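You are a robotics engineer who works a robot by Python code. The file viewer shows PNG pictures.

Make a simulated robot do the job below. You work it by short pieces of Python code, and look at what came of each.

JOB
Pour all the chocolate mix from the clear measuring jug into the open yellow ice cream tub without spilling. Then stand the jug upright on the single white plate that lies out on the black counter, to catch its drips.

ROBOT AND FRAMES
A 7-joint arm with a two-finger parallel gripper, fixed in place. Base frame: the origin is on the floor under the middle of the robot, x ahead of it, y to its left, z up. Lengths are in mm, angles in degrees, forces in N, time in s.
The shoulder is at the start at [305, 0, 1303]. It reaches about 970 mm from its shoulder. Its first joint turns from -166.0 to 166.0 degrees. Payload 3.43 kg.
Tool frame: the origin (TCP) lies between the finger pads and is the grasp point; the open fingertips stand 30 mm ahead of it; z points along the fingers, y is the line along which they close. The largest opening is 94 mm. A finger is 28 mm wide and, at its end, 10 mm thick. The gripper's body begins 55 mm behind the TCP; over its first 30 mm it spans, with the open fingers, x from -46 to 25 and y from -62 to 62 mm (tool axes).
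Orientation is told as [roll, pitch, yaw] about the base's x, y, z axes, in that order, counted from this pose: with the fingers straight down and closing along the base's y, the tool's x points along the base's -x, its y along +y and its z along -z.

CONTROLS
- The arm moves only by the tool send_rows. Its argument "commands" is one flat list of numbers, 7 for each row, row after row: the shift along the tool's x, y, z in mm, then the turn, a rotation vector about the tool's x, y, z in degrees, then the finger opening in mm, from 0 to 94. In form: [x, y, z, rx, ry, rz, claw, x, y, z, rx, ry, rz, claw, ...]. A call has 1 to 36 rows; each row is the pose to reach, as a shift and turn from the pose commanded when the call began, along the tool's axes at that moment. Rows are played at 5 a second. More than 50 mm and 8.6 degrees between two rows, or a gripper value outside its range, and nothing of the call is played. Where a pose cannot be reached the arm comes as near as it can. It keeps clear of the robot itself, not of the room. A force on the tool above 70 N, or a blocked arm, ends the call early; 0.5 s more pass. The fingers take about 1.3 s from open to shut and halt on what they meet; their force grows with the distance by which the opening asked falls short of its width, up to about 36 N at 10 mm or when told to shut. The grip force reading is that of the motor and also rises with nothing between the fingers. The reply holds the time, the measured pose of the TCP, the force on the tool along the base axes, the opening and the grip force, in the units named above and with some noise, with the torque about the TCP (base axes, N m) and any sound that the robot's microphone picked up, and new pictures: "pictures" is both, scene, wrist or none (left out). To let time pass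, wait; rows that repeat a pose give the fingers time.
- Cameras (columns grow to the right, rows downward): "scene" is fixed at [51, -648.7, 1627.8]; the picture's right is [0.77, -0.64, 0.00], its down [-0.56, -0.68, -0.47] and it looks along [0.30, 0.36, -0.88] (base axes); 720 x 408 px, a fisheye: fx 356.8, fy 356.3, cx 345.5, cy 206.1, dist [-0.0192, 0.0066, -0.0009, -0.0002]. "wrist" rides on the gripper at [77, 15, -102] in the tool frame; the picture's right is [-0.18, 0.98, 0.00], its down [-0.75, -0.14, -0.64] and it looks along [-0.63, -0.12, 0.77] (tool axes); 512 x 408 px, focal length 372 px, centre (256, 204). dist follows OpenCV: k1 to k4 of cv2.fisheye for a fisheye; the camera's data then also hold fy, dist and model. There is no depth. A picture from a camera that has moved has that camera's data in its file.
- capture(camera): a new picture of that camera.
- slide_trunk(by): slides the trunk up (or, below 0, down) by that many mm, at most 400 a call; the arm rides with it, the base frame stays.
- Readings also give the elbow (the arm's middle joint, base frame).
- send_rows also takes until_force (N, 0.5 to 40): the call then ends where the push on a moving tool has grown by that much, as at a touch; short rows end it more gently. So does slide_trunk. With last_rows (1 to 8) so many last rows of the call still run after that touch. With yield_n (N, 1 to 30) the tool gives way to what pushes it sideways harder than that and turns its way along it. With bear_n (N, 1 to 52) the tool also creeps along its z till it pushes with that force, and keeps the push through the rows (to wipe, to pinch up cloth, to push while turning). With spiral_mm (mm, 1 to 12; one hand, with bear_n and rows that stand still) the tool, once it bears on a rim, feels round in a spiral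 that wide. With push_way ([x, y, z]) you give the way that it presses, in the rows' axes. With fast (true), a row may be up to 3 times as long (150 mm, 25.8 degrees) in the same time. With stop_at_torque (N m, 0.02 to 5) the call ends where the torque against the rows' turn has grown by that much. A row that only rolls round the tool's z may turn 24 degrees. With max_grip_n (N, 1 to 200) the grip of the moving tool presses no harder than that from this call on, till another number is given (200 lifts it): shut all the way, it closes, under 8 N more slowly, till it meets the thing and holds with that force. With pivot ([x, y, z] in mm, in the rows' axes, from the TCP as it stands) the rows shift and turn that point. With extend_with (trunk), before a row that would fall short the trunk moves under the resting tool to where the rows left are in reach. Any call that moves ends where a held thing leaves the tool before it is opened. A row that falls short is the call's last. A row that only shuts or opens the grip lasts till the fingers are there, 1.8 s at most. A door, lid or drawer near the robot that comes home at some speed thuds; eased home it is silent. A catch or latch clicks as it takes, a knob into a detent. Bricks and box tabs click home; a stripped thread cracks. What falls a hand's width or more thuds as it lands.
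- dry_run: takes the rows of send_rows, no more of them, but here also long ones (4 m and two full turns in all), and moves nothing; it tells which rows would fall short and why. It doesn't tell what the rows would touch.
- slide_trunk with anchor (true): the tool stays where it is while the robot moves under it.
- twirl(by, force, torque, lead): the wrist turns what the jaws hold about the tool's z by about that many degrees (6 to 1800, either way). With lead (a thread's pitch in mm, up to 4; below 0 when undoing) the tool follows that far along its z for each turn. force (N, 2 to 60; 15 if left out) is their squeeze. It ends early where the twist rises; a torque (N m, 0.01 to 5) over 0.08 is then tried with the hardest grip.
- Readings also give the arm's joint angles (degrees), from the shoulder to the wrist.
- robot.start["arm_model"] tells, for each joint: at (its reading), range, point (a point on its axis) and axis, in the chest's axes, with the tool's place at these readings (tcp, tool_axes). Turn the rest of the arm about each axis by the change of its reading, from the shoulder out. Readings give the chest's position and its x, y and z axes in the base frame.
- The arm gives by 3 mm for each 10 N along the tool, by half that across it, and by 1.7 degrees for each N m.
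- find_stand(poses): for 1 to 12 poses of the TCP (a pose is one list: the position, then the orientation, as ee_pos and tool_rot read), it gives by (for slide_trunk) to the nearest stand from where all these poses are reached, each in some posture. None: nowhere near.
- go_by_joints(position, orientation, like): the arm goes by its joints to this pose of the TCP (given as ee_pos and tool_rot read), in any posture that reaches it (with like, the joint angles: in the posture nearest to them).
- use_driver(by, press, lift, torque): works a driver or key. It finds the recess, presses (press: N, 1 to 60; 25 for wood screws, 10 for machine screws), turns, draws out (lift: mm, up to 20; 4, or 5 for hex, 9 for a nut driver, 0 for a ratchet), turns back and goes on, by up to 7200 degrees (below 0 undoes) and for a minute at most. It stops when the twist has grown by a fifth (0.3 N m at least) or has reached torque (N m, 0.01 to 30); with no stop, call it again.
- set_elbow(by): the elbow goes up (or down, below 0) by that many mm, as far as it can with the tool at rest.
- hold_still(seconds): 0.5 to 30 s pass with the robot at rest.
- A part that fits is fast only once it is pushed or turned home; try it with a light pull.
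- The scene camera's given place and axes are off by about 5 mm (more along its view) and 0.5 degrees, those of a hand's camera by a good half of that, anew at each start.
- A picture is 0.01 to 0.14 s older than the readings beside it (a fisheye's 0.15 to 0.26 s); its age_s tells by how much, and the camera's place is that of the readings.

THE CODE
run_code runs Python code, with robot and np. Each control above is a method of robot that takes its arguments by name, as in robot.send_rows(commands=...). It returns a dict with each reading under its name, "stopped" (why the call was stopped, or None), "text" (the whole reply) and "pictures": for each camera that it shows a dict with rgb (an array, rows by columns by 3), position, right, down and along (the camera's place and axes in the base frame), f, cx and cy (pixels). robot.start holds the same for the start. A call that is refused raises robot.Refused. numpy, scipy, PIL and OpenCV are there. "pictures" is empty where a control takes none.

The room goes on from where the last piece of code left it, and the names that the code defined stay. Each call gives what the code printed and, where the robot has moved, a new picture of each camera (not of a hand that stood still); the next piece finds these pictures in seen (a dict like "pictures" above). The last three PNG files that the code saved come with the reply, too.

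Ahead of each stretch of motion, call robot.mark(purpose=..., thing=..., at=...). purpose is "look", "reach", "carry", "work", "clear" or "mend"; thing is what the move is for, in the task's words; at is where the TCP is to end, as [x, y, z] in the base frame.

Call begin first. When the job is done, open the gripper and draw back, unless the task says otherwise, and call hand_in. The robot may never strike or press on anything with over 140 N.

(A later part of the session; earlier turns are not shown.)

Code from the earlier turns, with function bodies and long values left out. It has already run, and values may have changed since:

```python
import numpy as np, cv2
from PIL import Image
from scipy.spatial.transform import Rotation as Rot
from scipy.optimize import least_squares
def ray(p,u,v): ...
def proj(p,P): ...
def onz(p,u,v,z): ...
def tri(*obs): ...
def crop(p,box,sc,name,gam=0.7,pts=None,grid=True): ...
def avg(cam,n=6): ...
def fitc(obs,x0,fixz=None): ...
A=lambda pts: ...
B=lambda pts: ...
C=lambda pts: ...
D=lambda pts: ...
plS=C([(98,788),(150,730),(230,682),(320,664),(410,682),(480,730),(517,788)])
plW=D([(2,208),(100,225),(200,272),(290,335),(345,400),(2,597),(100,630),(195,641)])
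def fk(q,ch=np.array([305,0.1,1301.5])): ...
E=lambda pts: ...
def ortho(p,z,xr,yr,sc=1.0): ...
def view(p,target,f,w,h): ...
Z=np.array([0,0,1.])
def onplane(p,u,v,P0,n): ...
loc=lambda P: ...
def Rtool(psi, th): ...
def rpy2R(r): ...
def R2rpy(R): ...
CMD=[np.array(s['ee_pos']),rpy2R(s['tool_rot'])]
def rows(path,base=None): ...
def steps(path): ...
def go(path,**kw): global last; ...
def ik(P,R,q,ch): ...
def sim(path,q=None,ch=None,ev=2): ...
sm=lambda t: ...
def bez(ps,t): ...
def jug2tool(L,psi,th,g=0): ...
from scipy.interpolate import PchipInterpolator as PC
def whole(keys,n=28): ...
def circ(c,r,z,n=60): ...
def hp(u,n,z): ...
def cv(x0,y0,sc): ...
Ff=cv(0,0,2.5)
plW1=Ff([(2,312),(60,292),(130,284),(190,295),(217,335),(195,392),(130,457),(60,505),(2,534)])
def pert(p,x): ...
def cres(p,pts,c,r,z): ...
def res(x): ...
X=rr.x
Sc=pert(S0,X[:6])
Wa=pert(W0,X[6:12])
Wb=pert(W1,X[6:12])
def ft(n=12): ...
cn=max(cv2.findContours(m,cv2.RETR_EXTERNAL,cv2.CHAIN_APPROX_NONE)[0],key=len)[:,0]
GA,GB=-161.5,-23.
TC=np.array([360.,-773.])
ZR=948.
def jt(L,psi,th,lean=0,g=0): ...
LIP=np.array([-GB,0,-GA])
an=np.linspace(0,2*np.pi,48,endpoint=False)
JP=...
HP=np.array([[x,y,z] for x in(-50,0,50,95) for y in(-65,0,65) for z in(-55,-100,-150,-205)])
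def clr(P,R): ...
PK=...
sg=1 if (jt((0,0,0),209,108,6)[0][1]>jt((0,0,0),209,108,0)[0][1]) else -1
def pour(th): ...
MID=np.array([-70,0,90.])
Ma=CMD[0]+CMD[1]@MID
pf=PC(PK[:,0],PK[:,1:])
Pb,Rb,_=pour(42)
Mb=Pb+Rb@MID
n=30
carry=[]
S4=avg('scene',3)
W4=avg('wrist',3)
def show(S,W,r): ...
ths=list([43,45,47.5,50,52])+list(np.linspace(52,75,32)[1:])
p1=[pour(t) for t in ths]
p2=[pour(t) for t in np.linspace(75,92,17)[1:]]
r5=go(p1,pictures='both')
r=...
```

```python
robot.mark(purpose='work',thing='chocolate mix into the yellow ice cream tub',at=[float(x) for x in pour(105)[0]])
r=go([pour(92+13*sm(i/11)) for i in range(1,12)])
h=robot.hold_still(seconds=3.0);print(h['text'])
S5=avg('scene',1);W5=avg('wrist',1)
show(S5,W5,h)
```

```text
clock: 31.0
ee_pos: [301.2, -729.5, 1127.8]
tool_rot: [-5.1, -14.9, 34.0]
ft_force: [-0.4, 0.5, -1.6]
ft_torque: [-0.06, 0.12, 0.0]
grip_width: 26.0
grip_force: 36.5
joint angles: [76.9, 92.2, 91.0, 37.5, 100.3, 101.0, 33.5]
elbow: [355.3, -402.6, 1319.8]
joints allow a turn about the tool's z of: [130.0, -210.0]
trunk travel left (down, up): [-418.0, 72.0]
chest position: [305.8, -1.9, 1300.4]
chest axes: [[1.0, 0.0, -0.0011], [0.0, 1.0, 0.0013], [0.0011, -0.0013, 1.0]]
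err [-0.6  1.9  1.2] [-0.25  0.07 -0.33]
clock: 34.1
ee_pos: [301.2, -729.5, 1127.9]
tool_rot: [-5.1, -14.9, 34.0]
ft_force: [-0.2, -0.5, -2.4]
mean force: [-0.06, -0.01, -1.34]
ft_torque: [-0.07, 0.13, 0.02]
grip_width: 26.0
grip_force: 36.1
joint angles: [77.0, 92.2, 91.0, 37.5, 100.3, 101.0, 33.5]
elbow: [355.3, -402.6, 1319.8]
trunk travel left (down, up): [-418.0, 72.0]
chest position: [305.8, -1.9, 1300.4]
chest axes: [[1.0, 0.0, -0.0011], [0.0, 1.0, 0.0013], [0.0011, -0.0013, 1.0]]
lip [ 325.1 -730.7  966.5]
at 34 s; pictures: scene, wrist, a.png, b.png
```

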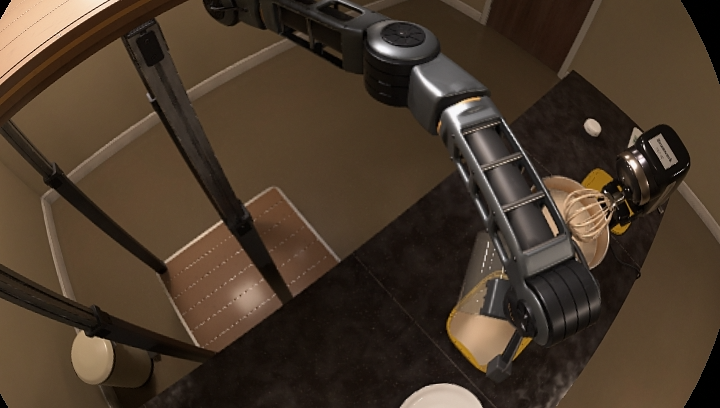

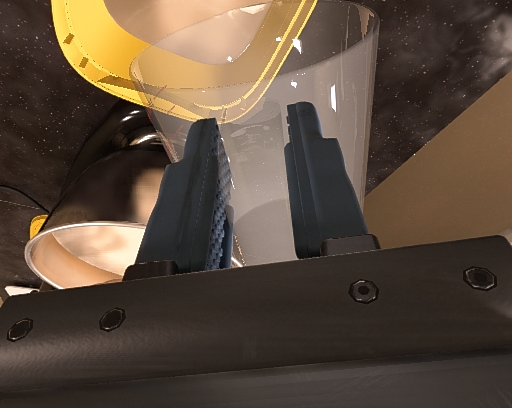

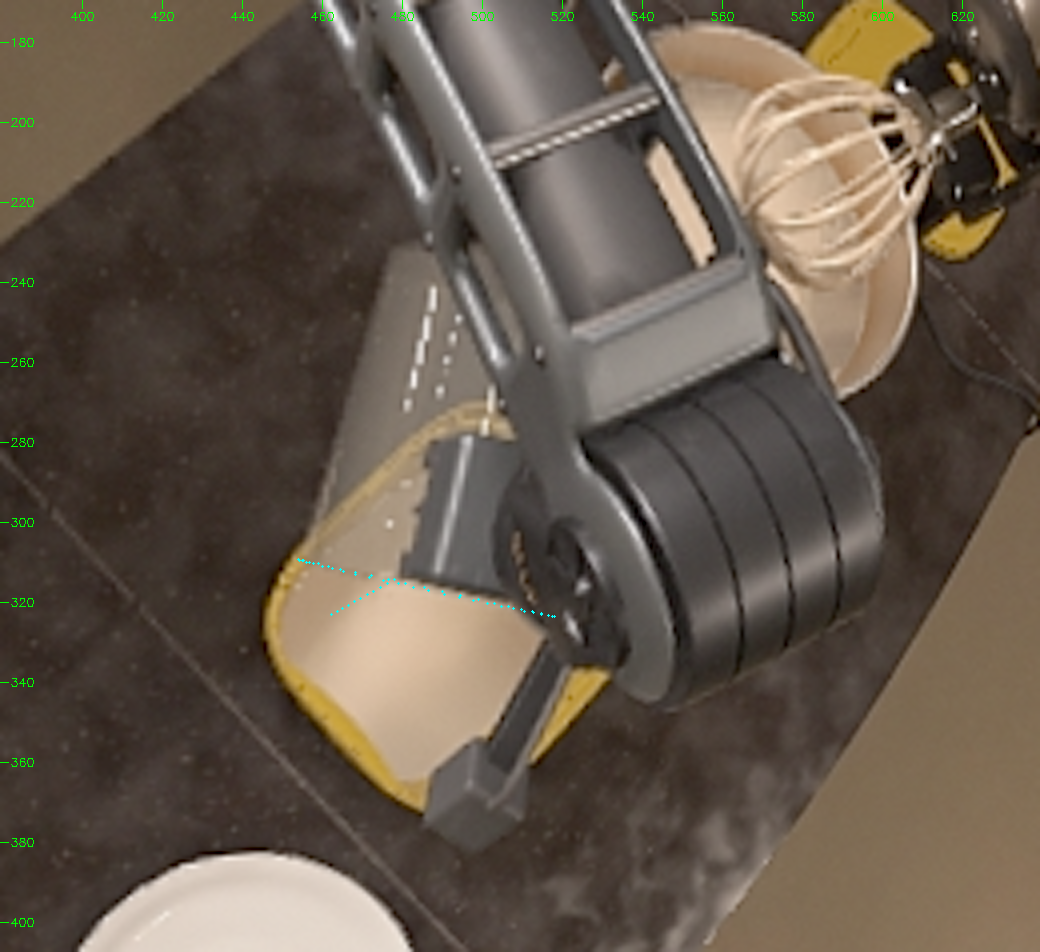

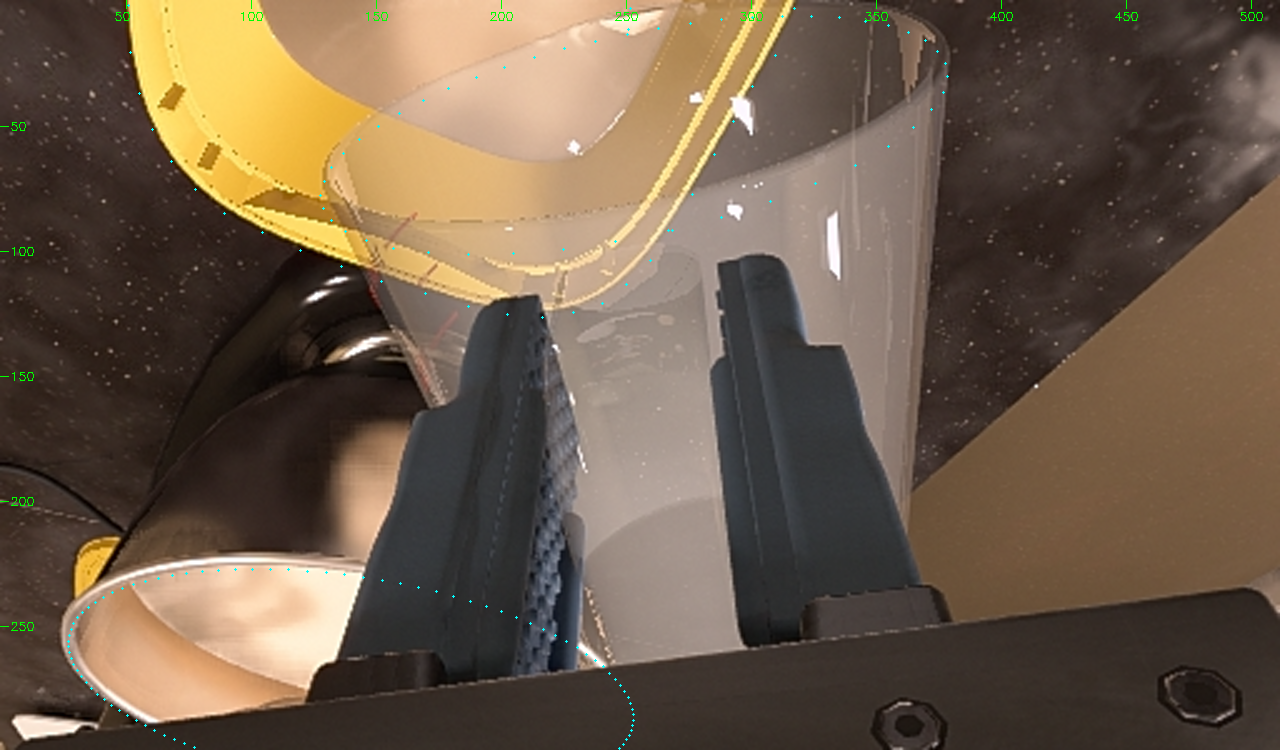

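```python
W6=avg('wrist',4)
crop(W6,(200,0,310,50),9,'a.png',gam=1.4)
crop(r['pictures']['wrist'],(200,0,310,50),9,'b.png',gam=1.4) if r['pictures'] else None
PL=np.array([130.7,-868.5])
# way back: lip keys
psiP=240
Lp=np.r_[PL+71.5*np.array([np.cos(np.radians(psiP)),np.sin(np.radians(psiP))]),1004+40]
BK=np.array([[0,*pf(105)[:4],105,pf(105)[4]],[.2,335,-742,985,232,82,1],[.4,318,-765,1045,240,48,0],[.6,235,-835,1112,240,15,0],[.8,120,-912,1100,240,0,0],[1,*Lp,psiP,0,0]],float)
bf=PC(BK[:,0],BK[:,1:]);n=34
ease=lambda t,a=.15:(t*t/(2*a) if t<a else (1-a)-(1-t)**2/(2*a) if t>1-a else t-a/2)/(1-a)
back=[jt(k[:3],k[3],k[4],sg*k[5]) for k in [bf(ease(i/n)) for i in range(1,n+1)]]
print(steps(back).max(0))
for P,R,_ in back[1::2]: print((P+R@LIP).round(),round(np.degrees(np.arccos(R[2,0]))),clr(P,R))
Pd=back[-1][0]-40*Z
print(robot.dry_run(commands=rows(back+[(Pd,back[-1][1],0),(Pd-80*back[-1][1][:,2]+40*Z,back[-1][1],60)]))['text'])
_=sim(back,ev=4)
```

```text
[31.15630453  6.38107244]
[ 328. -733.  965.] 104 (37, 26, 965)
[ 331. -734.  967.] 100 (39, 24, 967)
[ 334. -737.  974.] 92 (42, 27, 974)
[ 335. -741.  983.] 84 (43, 33, 983)
[ 333. -746.  998.] 73 (41, 40, 976)
[ 327. -754. 1020.] 61 (38, 49, 968)
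[ 319. -764. 1044.] 49 (26, 55, 964)
[ 300. -782. 1071.] 36 (20, 66, 968)
[ 268. -809. 1100.] 24 (38, 85, 977)
[ 233. -836. 1112.] 15 (30, 88, 978)
[ 190. -867. 1110.] 7 (25, 104, 970)
[ 144. -896. 1105.] 2 (27, 128, 963)
[ 118. -914. 1099.] 0 (52, 142, 955)
[ 105. -923. 1085.] 0 (57, 150, 941)
[  97. -929. 1064.] 0 (43, 155, 921)
[  95. -930. 1049.] 0 (28, 156, 906)
[  95. -930. 1044.] 0 (23, 156, 900)
every row is in reach
3 [ 321. -729. 1130.] [73. 92. 88. 40. 98. 99. 29.] e0.000 elb [ 387. -397. 1316.] wr [ 285. -741. 1332.] post 270
7 [ 358. -707. 1141.] [56. 89. 81. 63. 95. 91. 11.] e0.000 elb [ 500. -355. 1301.] wr [ 369. -687. 1345.] post 318
11 [ 378. -670. 1150.] [ 38.  81.  76.  89. 101.  75.  -3.] e0.000 elb [ 597. -276. 1249.] wr [ 430. -584. 1329.] post 338
15 [ 372. -658. 1148.] [ 28.  68.  74. 103. 114.  56.  -6.] e0.000 elb [ 620. -214. 1163.] wr [ 454. -515. 1269.] post 338
19 [ 314. -696. 1130.] [ 33.  55.  73. 100. 127.  34.  -3.] e0.000 elb [ 568. -216. 1081.] wr [ 413. -524. 1182.] post 338
23 [ 225. -756. 1087.] [ 49.  48.  69.  85. 136.  14.  -1.] e0.000 elb [ 482. -258. 1045.] wr [ 327. -579. 1094.] post 328
27 [ 186. -783. 1062.] [ 57.  48.  66.  75. 137.   7.  -1.] e0.000 elb [ 445. -282. 1047.] wr [ 288. -605. 1062.] post 313
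31 [ 176. -790. 1026.] [ 59.  49.  69.  69. 136.   1.  -1.] e0.000 elb [ 433. -290. 1049.] wr [ 278. -613. 1026.] post 307
33 [ 176. -791. 1021.] [ 59.  49.  70.  68. 136.  -0.  -1.] e0.000 elb [ 433. -290. 1049.] wr [ 278. -613. 1021.] post 307
at 34 s; pictures: scene, wrist, a.png
```

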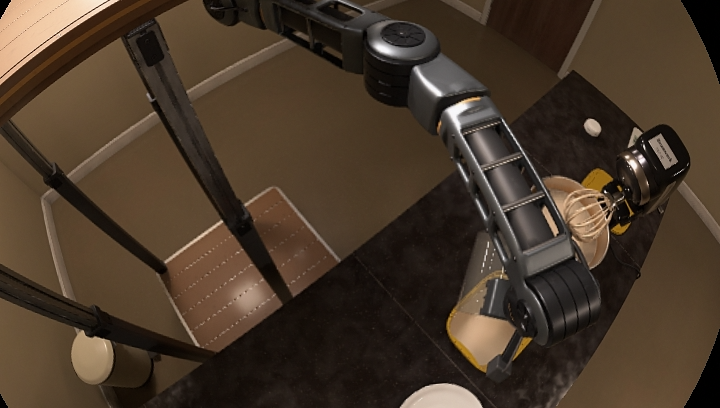

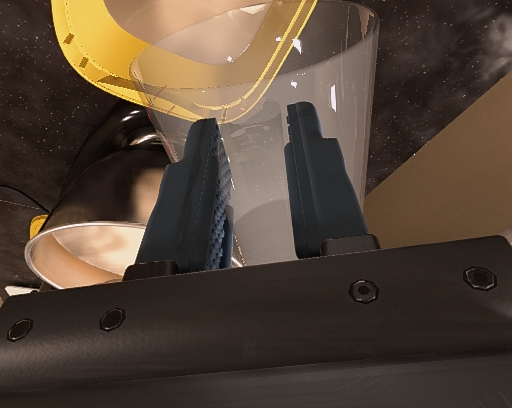

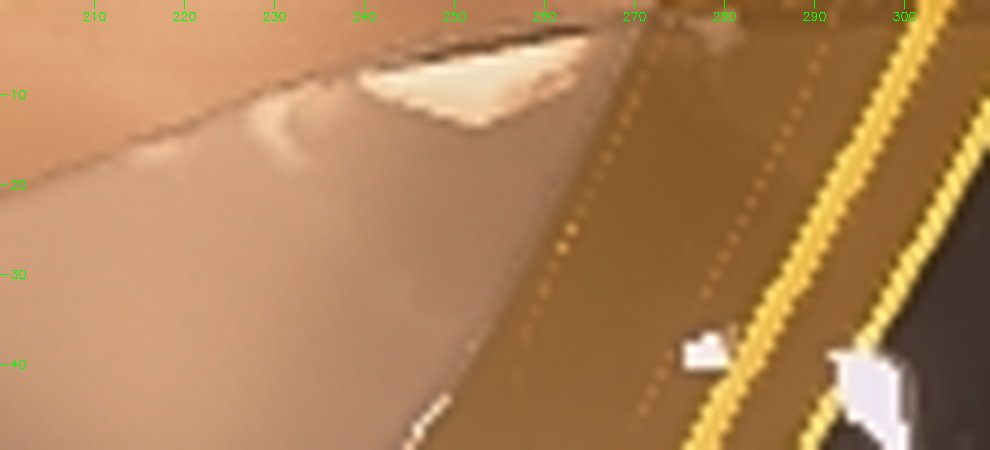

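```python
h=robot.hold_still(seconds=3.0);print(h['text'])
W7=avg('wrist',3);crop(W7,(200,0,310,50),9,'a.png',gam=1.4)
HP=np.array([[x,y,z] for x in(-50,0,50,95) for y in(-63,-30,0,30,63) for z in range(-55,-260,-15)])
def mkback(psiP,up=30):
    Lp=np.r_[PL+71.5*np.array([np.cos(np.radians(psiP)),np.sin(np.radians(psiP))]),1004+up]
    BK=np.array([[0,*pf(105)[:4],105,pf(105)[4]],[.2,333,-742,985,232,82,1],[.4,318,-765,1047,243,48,0],[.6,240,-835,1114,250,15,0],[.8,Lp[0]+22,Lp[1]+18,1100,psiP-1,0,0],[1,*Lp,psiP,0,0]],float)
    bf=PC(BK[:,0],BK[:,1:]);n=33
    return [jt(k[:3],k[3],k[4],sg*k[5]) for k in [bf(ease(i/n)) for i in range(1,n+1)]]
for ps in (252,256,260):
    back=mkback(ps);Pd=back[-1][0]-28*Z;Rd=back[-1][1]
    ext=[(Pd,Rd,0),(Pd-50*Rd[:,2]+15*Z,Rd,60),(Pd-120*Rd[:,2]+80*Z,Rd,60)]
    print(ps,np.min([clr(P,R) for P,R,_ in back],0),[clr(P,R) for P,R,_ in ext],robot.dry_run(commands=rows(back+ext))['text'])
    _=sim(back+ext,ev=7)
```

```text
clock: 37.1
ee_pos: [301.2, -729.5, 1127.9]
tool_rot: [-5.1, -14.9, 34.0]
ft_force: [0.2, 0.2, -2.4]
mean force: [-0.02, -0.04, -1.6]
ft_torque: [-0.07, 0.11, 0.0]
grip_width: 26.0
grip_force: 35.8
joint angles: [77.0, 92.2, 91.0, 37.5, 100.3, 101.0, 33.5]
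elbow: [355.3, -402.6, 1319.8]
trunk travel left (down, up): [-418.0, 72.0]
chest position: [305.8, -1.9, 1300.4]
chest axes: [[1.0, 0.0, -0.0011], [0.0, 1.0, 0.0013], [0.0011, -0.0013, 1.0]]
252 [ 14  24 890] [(6, 218, 862), (7, 218, 878), (35, 218, 942)] every row is in reach
6 [ 350. -713. 1139.] [59. 90. 82. 57. 95. 93. 14.] e0.000 elb [ 477. -367. 1306.] wr [ 353. -702. 1344.] post 310
13 [ 374. -652. 1151.] [ 31.  74.  75. 102. 112.  64. -13.] e0.000 elb [ 622. -232. 1202.] wr [ 437. -525. 1299.] post 338
20 [ 260. -709. 1114.] [ 41.  47.  71. 102. 163.  35. -29.] e0.000 elb [ 510. -228. 1036.] wr [ 328. -518. 1145.] post 336
27 [ 165. -779. 1049.] [ 80.  33.  28.  78. 164.  17.   1.] e0.000 elb [ 330. -246.  981.] wr [ 230. -584. 1049.] post 239
34 [ 174. -735.  998.] [ 76.  24.  30.  83. 163.  14.   4.] e0.000 elb [ 333. -198.  949.] wr [ 237. -540.  998.] post 231
35 [ 196. -669. 1063.] [ 71.  17.  30. 104. 163.  29.   6.] e0.000 elb [ 336. -150.  927.] wr [ 259. -474. 1063.] post 226
256 [ 20  24 890] [(20, 235, 862), (21, 235, 878), (43, 237, 942)] every row is in reach
6 [ 350. -713. 1139.] [59. 90. 82. 57. 95. 93. 14.] e0.000 elb [ 477. -367. 1306.] wr [ 353. -702. 1344.] post 310
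13 [ 374. -652. 1151.] [ 31.  74.  75. 102. 112.  64. -13.] e0.000 elb [ 622. -232. 1202.] wr [ 437. -525. 1299.] post 338
20 [ 257. -708. 1114.] [ 43.  44.  67. 102. 164.  37. -26.] e0.002 elb [ 493. -225. 1022.] wr [ 320. -515. 1145.] post 334
27 [ 158. -777. 1049.] [101.  30.  -2.  79. 164.  19.  16.] e0.000 elb [ 262. -232.  972.] wr [ 209. -578. 1049.] post 174
34 [ 165. -733.  998.] [101.  22.  -2.  83. 163.  16.  17.] e0.000 elb [ 271. -184.  942.] wr [ 214. -534.  998.] post 174
35 [ 182. -665. 1063.] [114.  15. -18. 105. 164.  31.  17.] e0.028 elb [ 258. -136.  923.] wr [ 231. -466. 1063.] post 163
260 [ 20  24 890] [(32, 251, 862), (35, 251, 878), (51, 256, 942)] every row is in reach
6 [ 350. -713. 1139.] [59. 90. 82. 57. 95. 93. 14.] e0.000 elb [ 477. -367. 1306.] wr [ 353. -702. 1344.] post 310
13 [ 374. -652. 1151.] [ 31.  74.  75. 102. 112.  64. -13.] e0.000 elb [ 622. -232. 1202.] wr [ 437. -525. 1299.] post 338
20 [ 255. -707. 1114.] [ 46.  40.  62. 103. 164.  39. -22.] e0.011 elb [ 471. -222. 1006.] wr [ 314. -513. 1145.] post 331
27 [ 152. -776. 1049.] [121.  33. -31.  79. 164.  20.  31.] e0.000 elb [ 196. -221.  980.] wr [ 189. -574. 1049.] post 111
34 [ 155. -731.  998.] [125.  24. -33.  84. 162.  16.  30.] e0.000 elb [ 210. -173.  948.] wr [ 191. -529.  998.] post 118
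35 [ 167. -662. 1063.] [149.  24. -60. 105. 164.  31.  34.] e0.009 elb [ 165. -124.  942.] wr [ 203. -460. 1063.] post 87
at 37 s; pictures: scene, wrist, a.png
```

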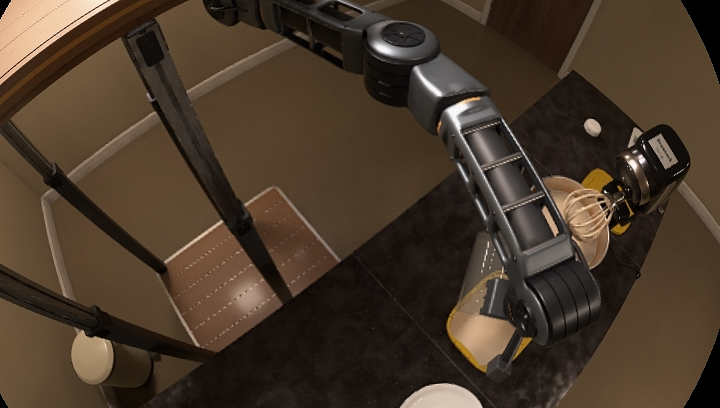

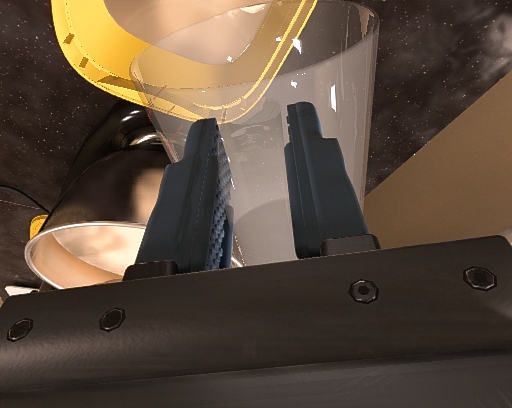

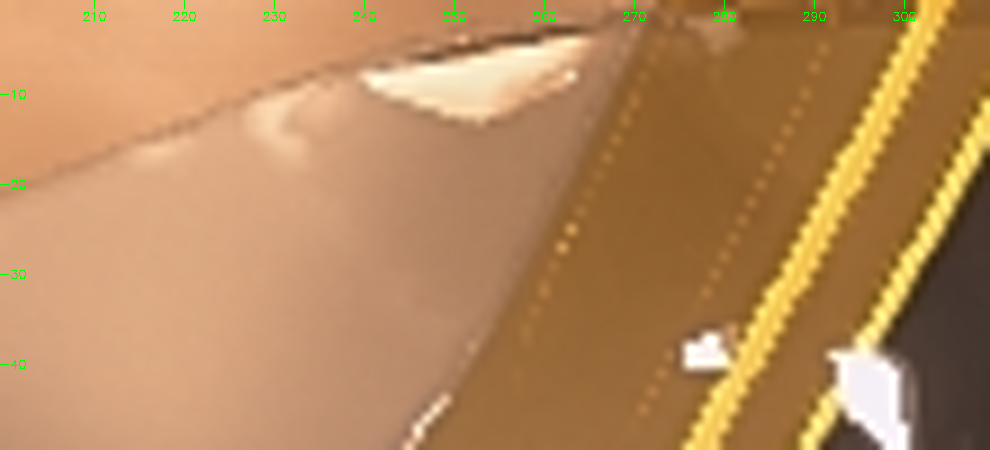

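```python
HP=np.array([[x,y,z] for x in(-50,0,50,95) for y in(-52,-30,0,30,52) for z in range(-55,-260,-15)])
psiP=251;PT_=PL+[-3,0]
Lp=np.r_[PT_+71.5*np.array([np.cos(np.radians(psiP)),np.sin(np.radians(psiP))]),1004+32]
BK=np.array([[0,*pf(105)[:4],105,pf(105)[4]],[.2,333,-742,985,232,82,1],[.4,318,-765,1047,240,48,0],[.6,235,-835,1116,242,15,0],[.8,Lp[0]+18,Lp[1]+16,1100,247,0,0],[1,*Lp,psiP,0,0]],float)
bf=PC(BK[:,0],BK[:,1:]);n=34
back=[jt(k[:3],k[3],k[4],sg*k[5]) for k in [bf(ease(i/n)) for i in range(1,n+1)]]
Pd=back[-1][0]-30*Z;Rd=back[-1][1]
cm=np.min([clr(P,R) for P,R,_ in back],0);d=robot.dry_run(commands=rows(back+[(Pd,Rd,0)]))['text']
print(steps(back).max(0),cm,clr(Pd,Rd),d);_=sim(back+[(Pd,Rd,0)],ev=5)
if d.startswith('every row') and cm[0]>=18 and cm[1]>=20:
    robot.mark(purpose='carry',thing='clear measuring jug onto the white plate',at=[float(x) for x in back[-1][0]])
    r=go(back)
    S8=avg('scene',3);W8=avg('wrist',3)
    P,R=np.array(r['ee_pos']),rpy2R(r['tool_rot']);c=P+R@[-120.5,0,90];print('base centre',c)
    crop(W8,(0,0,512,300),2.5,'b.png',gam=1.6,pts=proj(pert(W8,X[6:12]),np.vstack([circ(PL,101.5,880),circ(c,51,865),JP[15*48:16*48]@R.T+P])))
    crop(S8,(340,220,580,408),4,'a.png',gam=.65)
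```

```text
[33.71409052  6.37971697] [ 20  25 892] (17, 227, 862) every row is in reach
4 [ 329. -726. 1133.] [69. 91. 86. 44. 97. 98. 24.] e0.000 elb [ 410. -391. 1315.] wr [ 305. -734. 1336.] post 281
9 [ 370. -689. 1146.] [47. 86. 78. 76. 97. 84.  3.] e0.000 elb [ 554. -319. 1280.] wr [ 402. -639. 1342.] post 332
14 [ 378. -655. 1151.] [ 30.  72.  74. 101. 111.  61.  -7.] e0.000 elb [ 622. -224. 1187.] wr [ 453. -524. 1290.] post 338
19 [ 309. -693. 1134.] [ 33.  55.  73. 102. 133.  36.  -9.] e0.000 elb [ 564. -216. 1077.] wr [ 402. -518. 1186.] post 338
24 [ 193. -767. 1081.] [ 59.  41.  56.  84. 161.  17. -15.] e0.000 elb [ 421. -259. 1012.] wr [ 275. -579. 1082.] post 308
29 [ 161. -783. 1036.] [ 76.  34.  35.  75. 164.  14.  -4.] e0.000 elb [ 346. -253.  988.] wr [ 231. -590. 1036.] post 254
34 [ 157. -783.  983.] [ 79.  33.  32.  68. 163.   6.   0.] e0.000 elb [ 330. -246.  981.] wr [ 224. -590.  983.] post 238
clock: 44.3
ee_pos: [157.0, -782.5, 1014.2]
tool_rot: [82.3, 89.8, 153.4]
ft_force: [-0.3, 0.4, -1.0]
ft_torque: [0.14, -0.07, -0.01]
grip_width: 26.0
grip_force: 36.0
joint angles: [83.5, 31.7, 23.8, 72.7, 157.3, 12.1, 9.8]
elbow: [317.4, -244.5, 977.9]
joints allow a turn about the tool's z of: [170.0, -200.0]
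trunk travel left (down, up): [-418.0, 72.0]
chest position: [305.7, -1.4, 1300.4]
chest axes: [[1.0, 0.0, -0.001], [0.0, 1.0, 0.0009], [0.001, -0.0009, 1.0]]
err [-0.   0.9  1.2] [ 0.1  -0.03 -0.2 ]
base centre [ 127.47126439 -867.45931141  893.65864121]
at 44 s; pictures: scene, wrist, b.png, a.png
```

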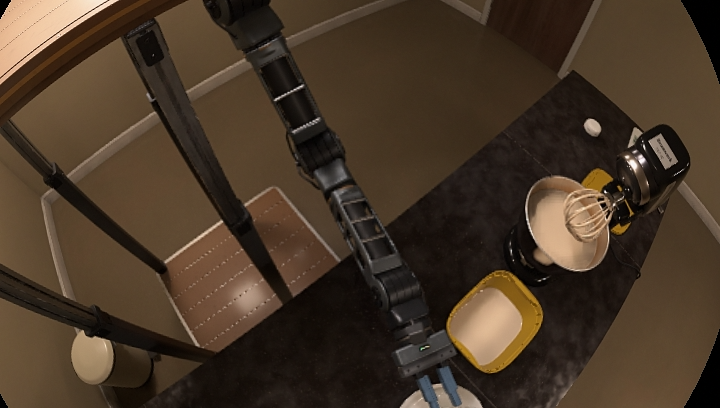

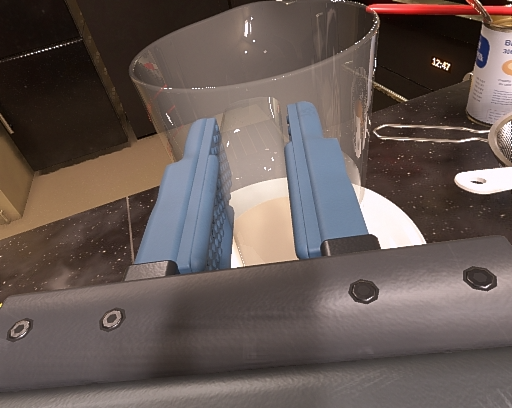

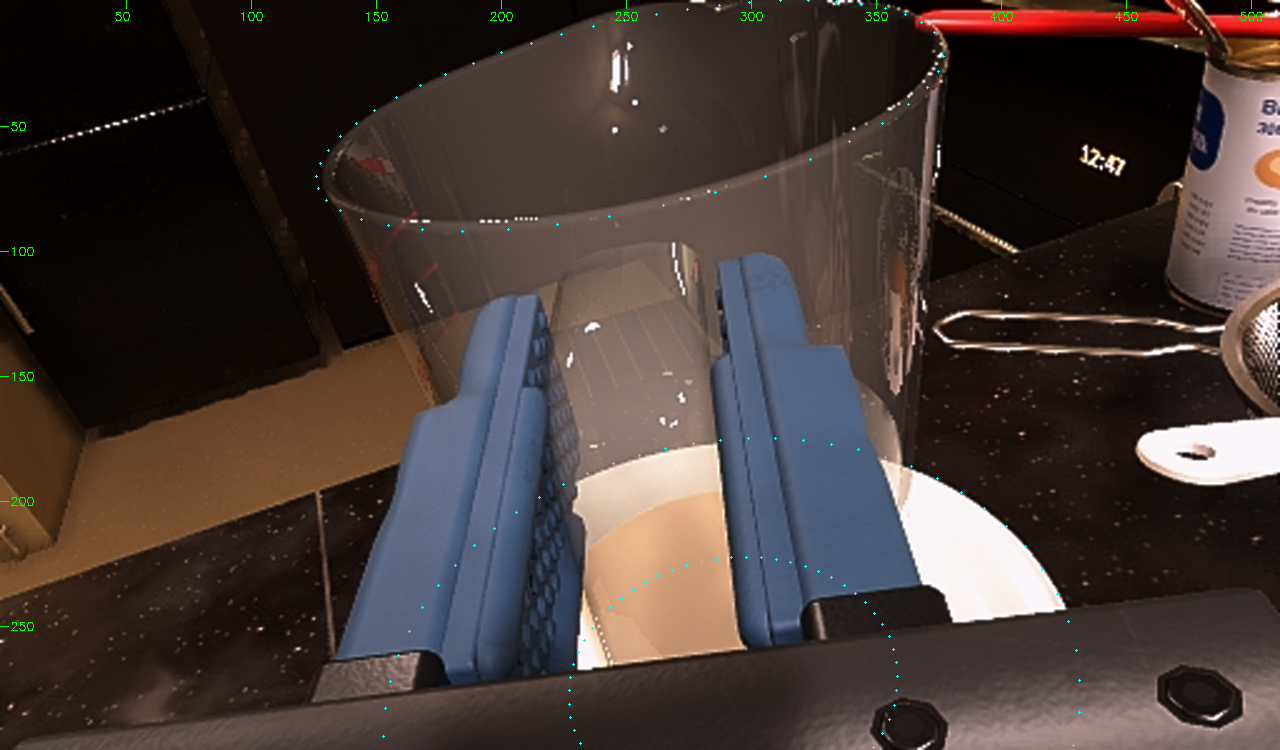

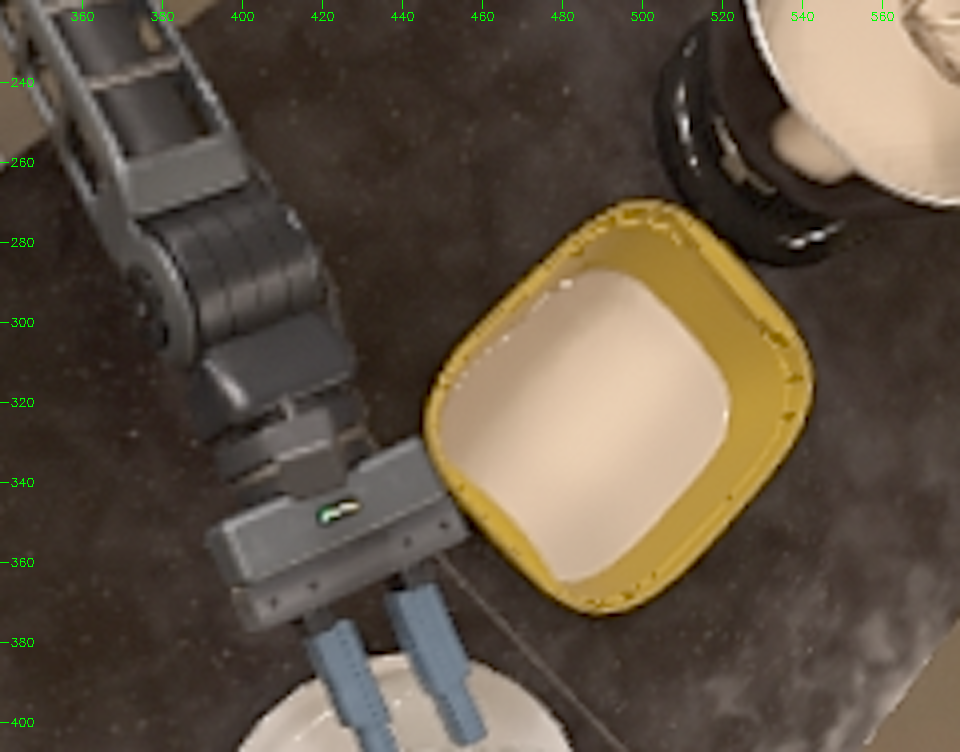

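```python
W8c=pert(W8,X[6:12])
def jc(h,rad): return np.array([[-120.5+h,rad*np.sin(a),90+rad*np.cos(a)] for a in np.linspace(-1.2,1.2,40)])@R.T+P
pts=proj(W8c,np.vstack([jc(0,50.8),jc(3,48.8),jc(10,49.2)]))
crop(W8,(220,170,310,270),9,'a.png',gam=1.5,pts=pts)
crop(W7,(220,170,310,270),9,'b.png',gam=1.0,pts=pts)
for u in (245,260,275):
    print(u,'now',W8['rgb'][192:216,u,2].tolist());print(u,'tipped',W7['rgb'][192:216,u,2].tolist())
plW8=Ff([(582,481),(650,457),(712,445),(890,463),(960,497),(1020,548),(1065,606)])
def rp(x): return sum([cres(p,pts,x[:2],x[2],x[3]) for p,pts in ((Sc,plS),(Wa,plW),(Wb,plW1),(W8c,plW8))],[])
print(least_squares(rp,[130,-868,101,880]).x)
```

```text
245 now [215, 215, 214, 213, 212, 213, 211, 209, 206, 204, 202, 200, 199, 197, 196, 194, 194, 192, 187, 186, 180, 175, 175, 174]
245 tipped [144, 144, 146, 146, 146, 146, 145, 145, 145, 145, 146, 146, 146, 146, 146, 145, 146, 145, 146, 147, 149, 133, 127, 124]
260 now [217, 215, 213, 210, 209, 207, 207, 205, 205, 203, 198, 197, 177, 175, 176, 175, 175, 175, 175, 175, 175, 175, 175, 175]
260 tipped [145, 146, 147, 147, 147, 146, 146, 147, 148, 147, 148, 150, 145, 140, 132, 128, 127, 127, 128, 128, 128, 129, 128, 128]
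275 now [216, 215, 213, 212, 211, 206, 194, 180, 177, 177, 176, 174, 173, 171, 170, 170, 170, 167, 166, 167, 165, 165, 165, 164]
275 tipped [148, 148, 148, 148, 149, 149, 150, 146, 136, 133, 129, 130, 129, 130, 130, 130, 129, 130, 130, 130, 131, 131, 131, 131]
[ 130.9108425  -866.56355064  100.58732218  880.32942777]
at 44 s; pictures: a.png, b.png
```

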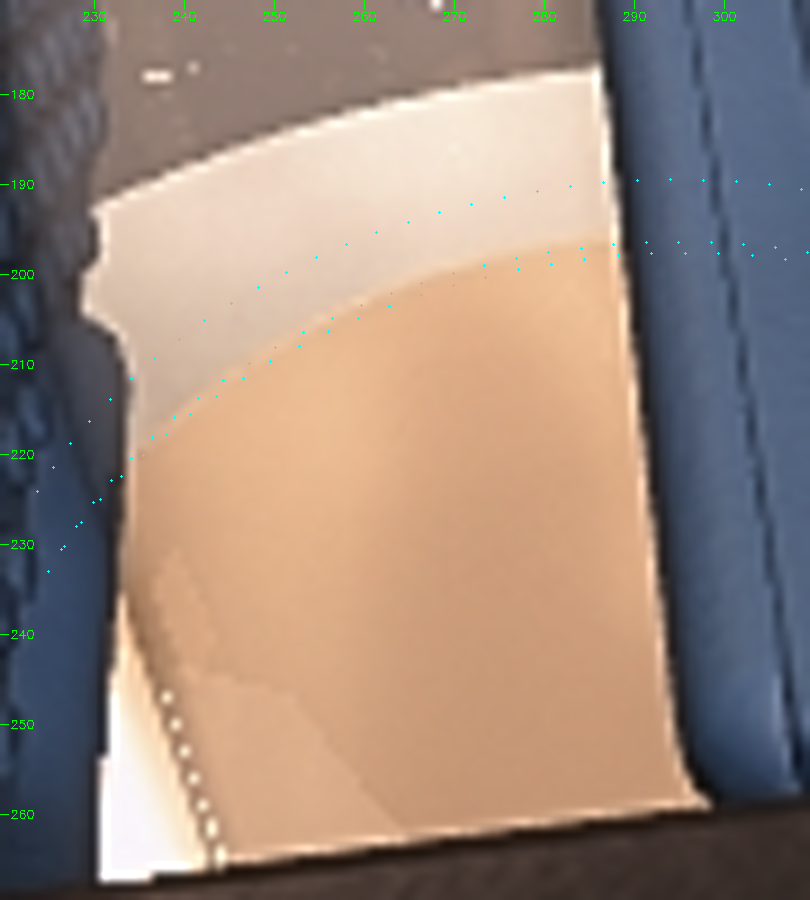

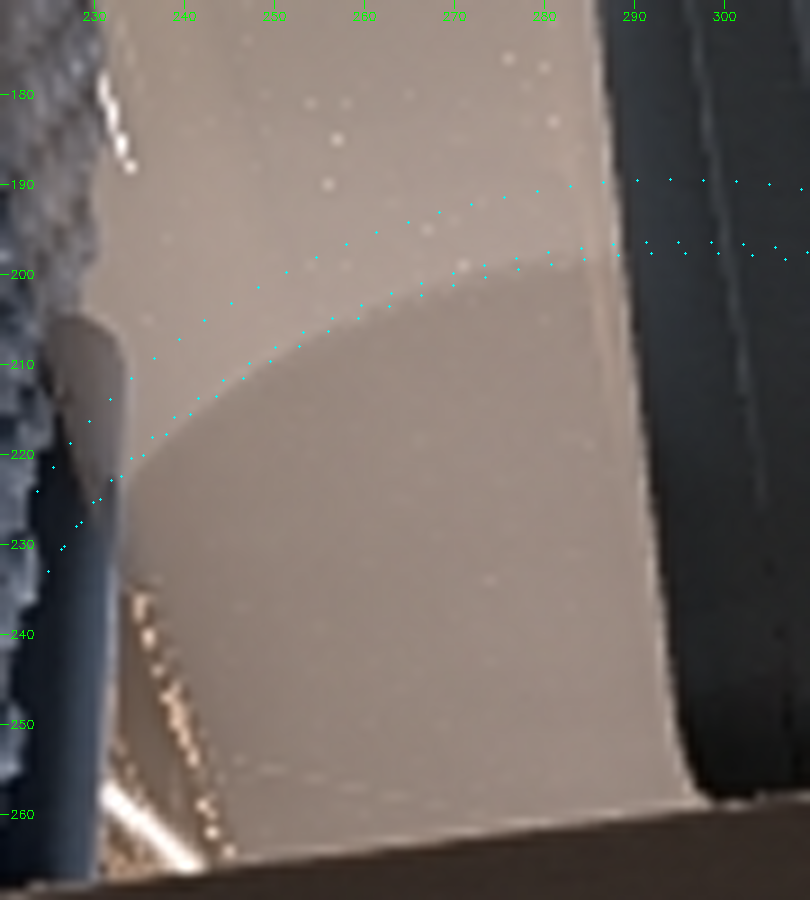

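```python
Pa,Ra=CMD[0].copy(),CMD[1].copy()
dz=[3,8,13,17,20,22]+list(np.arange(23.2,35,1.2))
robot.mark(purpose='carry',thing='clear measuring jug onto the white plate',at=[float(x) for x in Pa-28*Z])
r=go([(Pa-d*Z,Ra,0) for d in dz],until_force=2.5)
S9=avg('scene',2);W9=avg('wrist',2)
P,R=np.array(r['ee_pos']),rpy2R(r['tool_rot']);c=P+R@[-120.5,0,90];print('base centre',c,R[:,0])
crop(W9,(0,0,512,300),2.5,'b.png',gam=1.3,pts=proj(pert(W9,X[6:12]),np.vstack([circ((131,-866.6),100.6,880),JP[15*48:16*48]@R.T+P])))
crop(S9,(340,220,580,408),4,'a.png',gam=.65)
```

```text
clock: 47.3
ee_pos: [156.9, -783.2, 988.2]
tool_rot: [150.0, 89.8, -138.9]
ft_force: [1.4, -0.6, -1.1]
ft_torque: [-0.04, -0.04, -0.03]
grip_width: 26.0
grip_force: 36.5
joint angles: [85.3, 31.0, 21.4, 68.9, 145.1, 8.5, 23.7]
elbow: [309.5, -239.4, 976.7]
joints allow a turn about the tool's z of: [170.0, -210.0]
trunk travel left (down, up): [-418.0, 72.0]
chest position: [305.7, -1.4, 1300.4]
chest axes: [[1.0, 0.0, -0.001], [0.0, 1.0, 0.0009], [0.001, -0.0009, 1.0]]
stopped in row 13: the force on the tool changed by as much as was asked; the commanded pose now lies on the row's line, as far along as the tool got
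err [-0.1  0.2  9.2] [ 0.1   0.17 -0.1 ]
base centre [ 127.43082372 -868.62387761  867.97280348] [0.00263043 0.00229467 0.99999391]
at 47 s; pictures: scene, wrist, b.png, a.png
```

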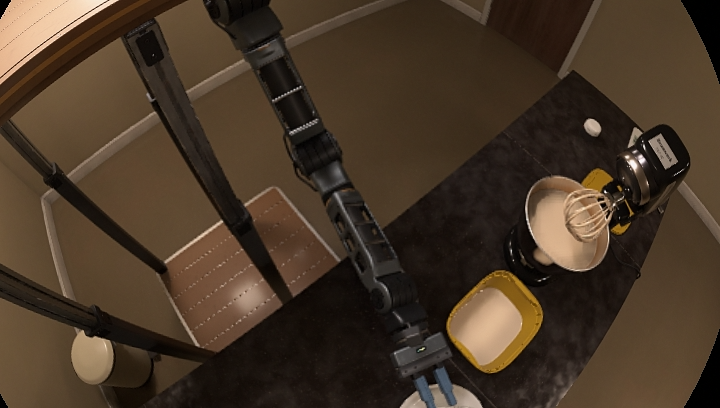

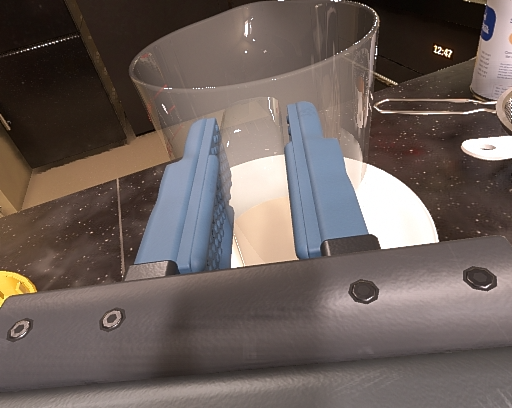

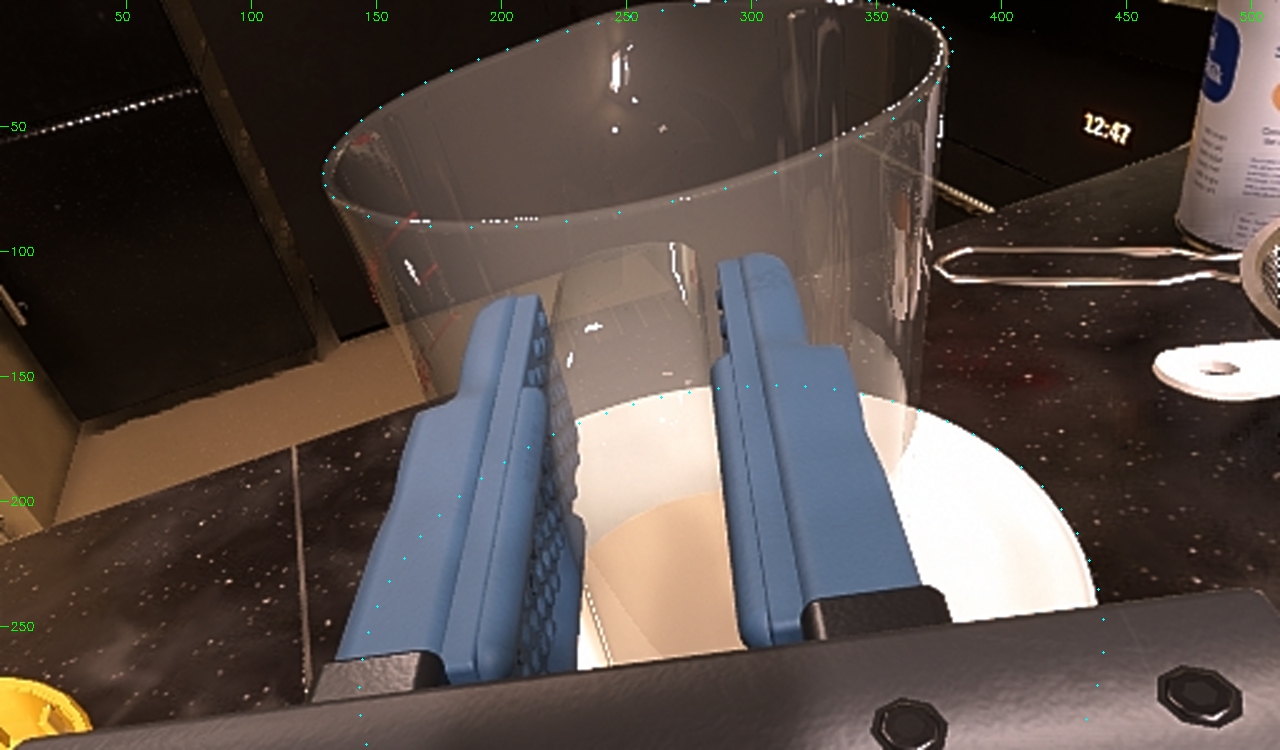

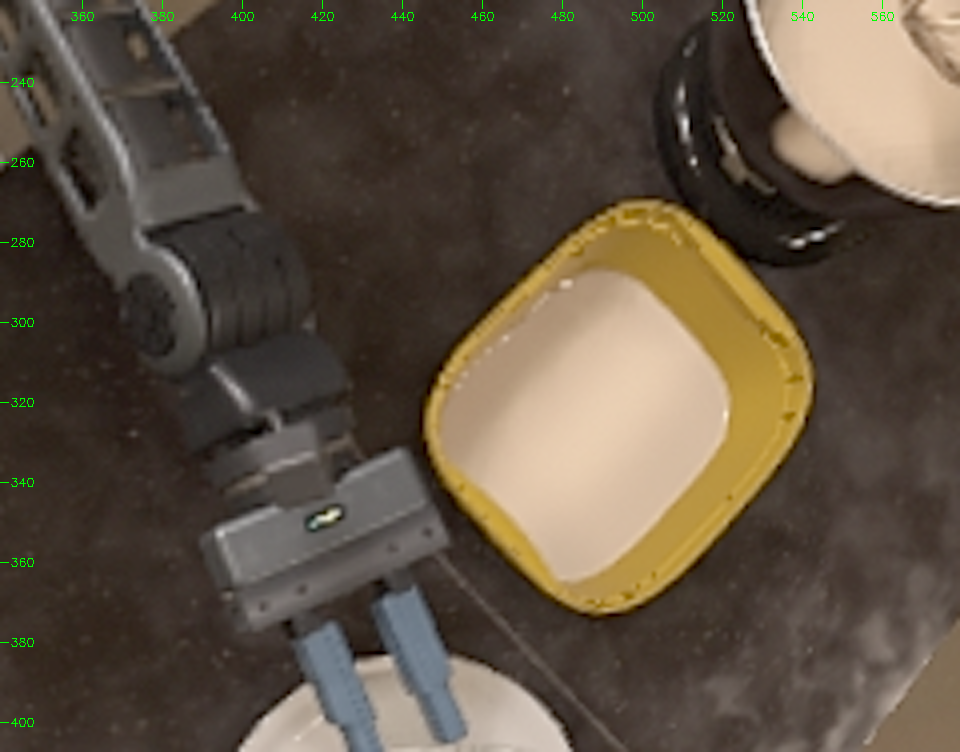

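```python
Pa,Ra=CMD[0].copy(),CMD[1].copy();n=11
Pe=Pa-135*Ra[:,2]+50*Z
path=[(Pa,Ra,50)]+[(bez([Pa,Pa-65*Ra[:,2]+8*Z,Pe],sm(i/n)),Rot.from_euler('z',-5*sm((i/n-.35)/.65),degrees=True).as_matrix()@Ra,50+40*sm((i/n-.5)/.5)) for i in range(1,n+1)]
d=robot.dry_run(commands=rows(path))['text'];print(d,steps(path).max(0))
if d.startswith('every row'):
    robot.mark(purpose='clear',thing='clear measuring jug',at=[float(x) for x in Pe])
    r=go(path)
    S10=avg('scene',4);W10=avg('wrist',3)
    crop(W10,(80,0,440,290),3,'b.png',gam=1.1,pts=proj(pert(W10,X[6:12]),np.vstack([circ((131,-866.6),100.6,880),circ(c,60,868+145.4),circ(c,50.8,868)])))
    crop(S10,(220,100,720,408),2.6,'a.png',gam=.6)
```

```text
every row is in reach [19.55778981  1.04164992]
clock: 51.5
ee_pos: [199.6, -654.7, 1036.6]
tool_rot: [52.6, 89.8, 118.8]
ft_force: [0.2, 0.5, -0.4]
ft_torque: [-0.04, -0.04, 0.01]
grip_width: 90.0
grip_force: 0.1
joint angles: [75.8, 13.7, 20.3, 102.7, 141.2, 29.9, 29.8]
elbow: [323.7, -131.2, 920.1]
joints allow a turn about the tool's z of: [180.0, -220.0]
trunk travel left (down, up): [-418.0, 72.0]
chest position: [306.1, -0.4, 1301.2]
chest axes: [[1.0, 0.0, -0.001], [0.0, 1.0, 0.0006], [0.001, -0.0006, 1.0]]
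err [-1.   0.8 -1.2] [ 0.1  -0.29 -0.06]
at 52 s; pictures: scene, wrist, b.png, a.png
```

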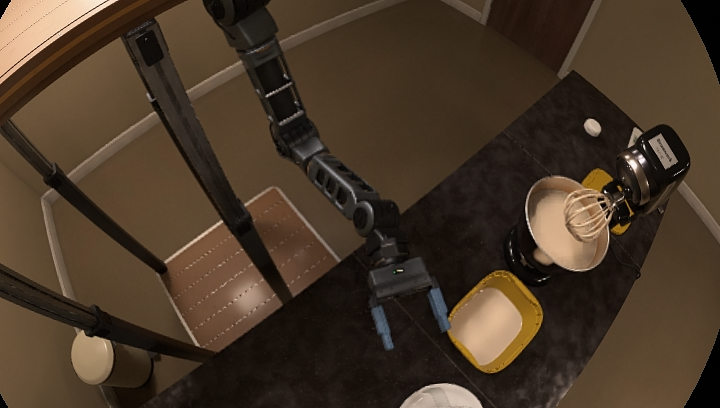

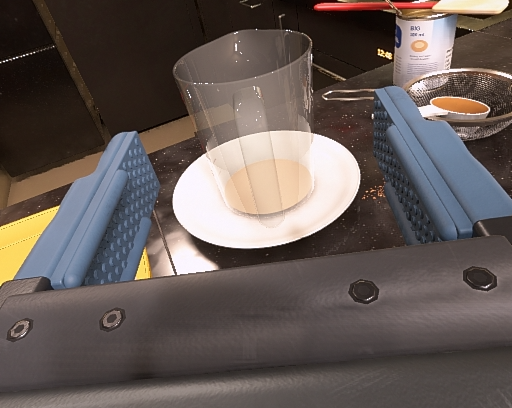

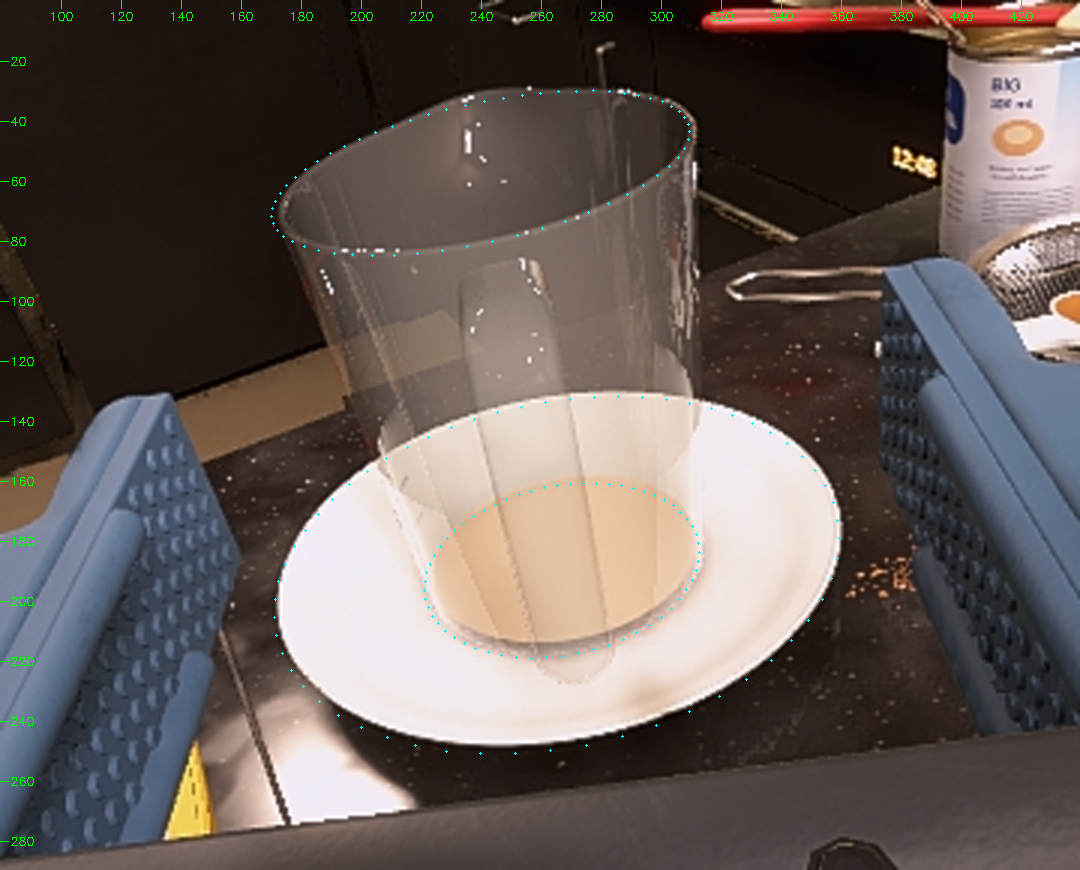

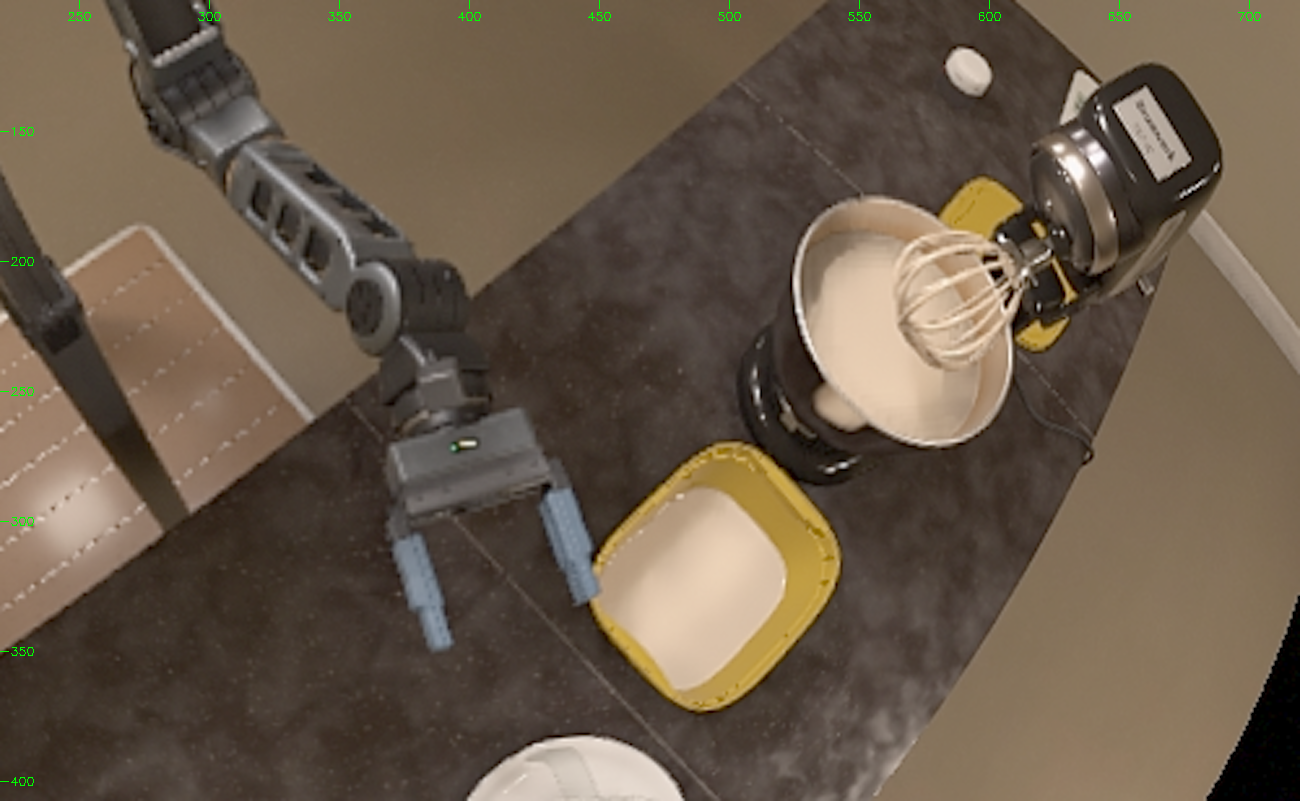

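```python
crop(W10,(210,150,325,235),10,'a.png',gam=2.0)
e=cv(80,0,3)([(433,585),(450,535),(510,493),(590,477),(660,492),(697,545),(675,595),(610,635),(550,643),(480,632)])
print(fitc([(pert(W10,X[6:12]),e)],[127,-868,871,48],871.5)[0])
```

```text
[ 125.3 -868.4  871.    48.9]
at 52 s; pictures: a.png
```

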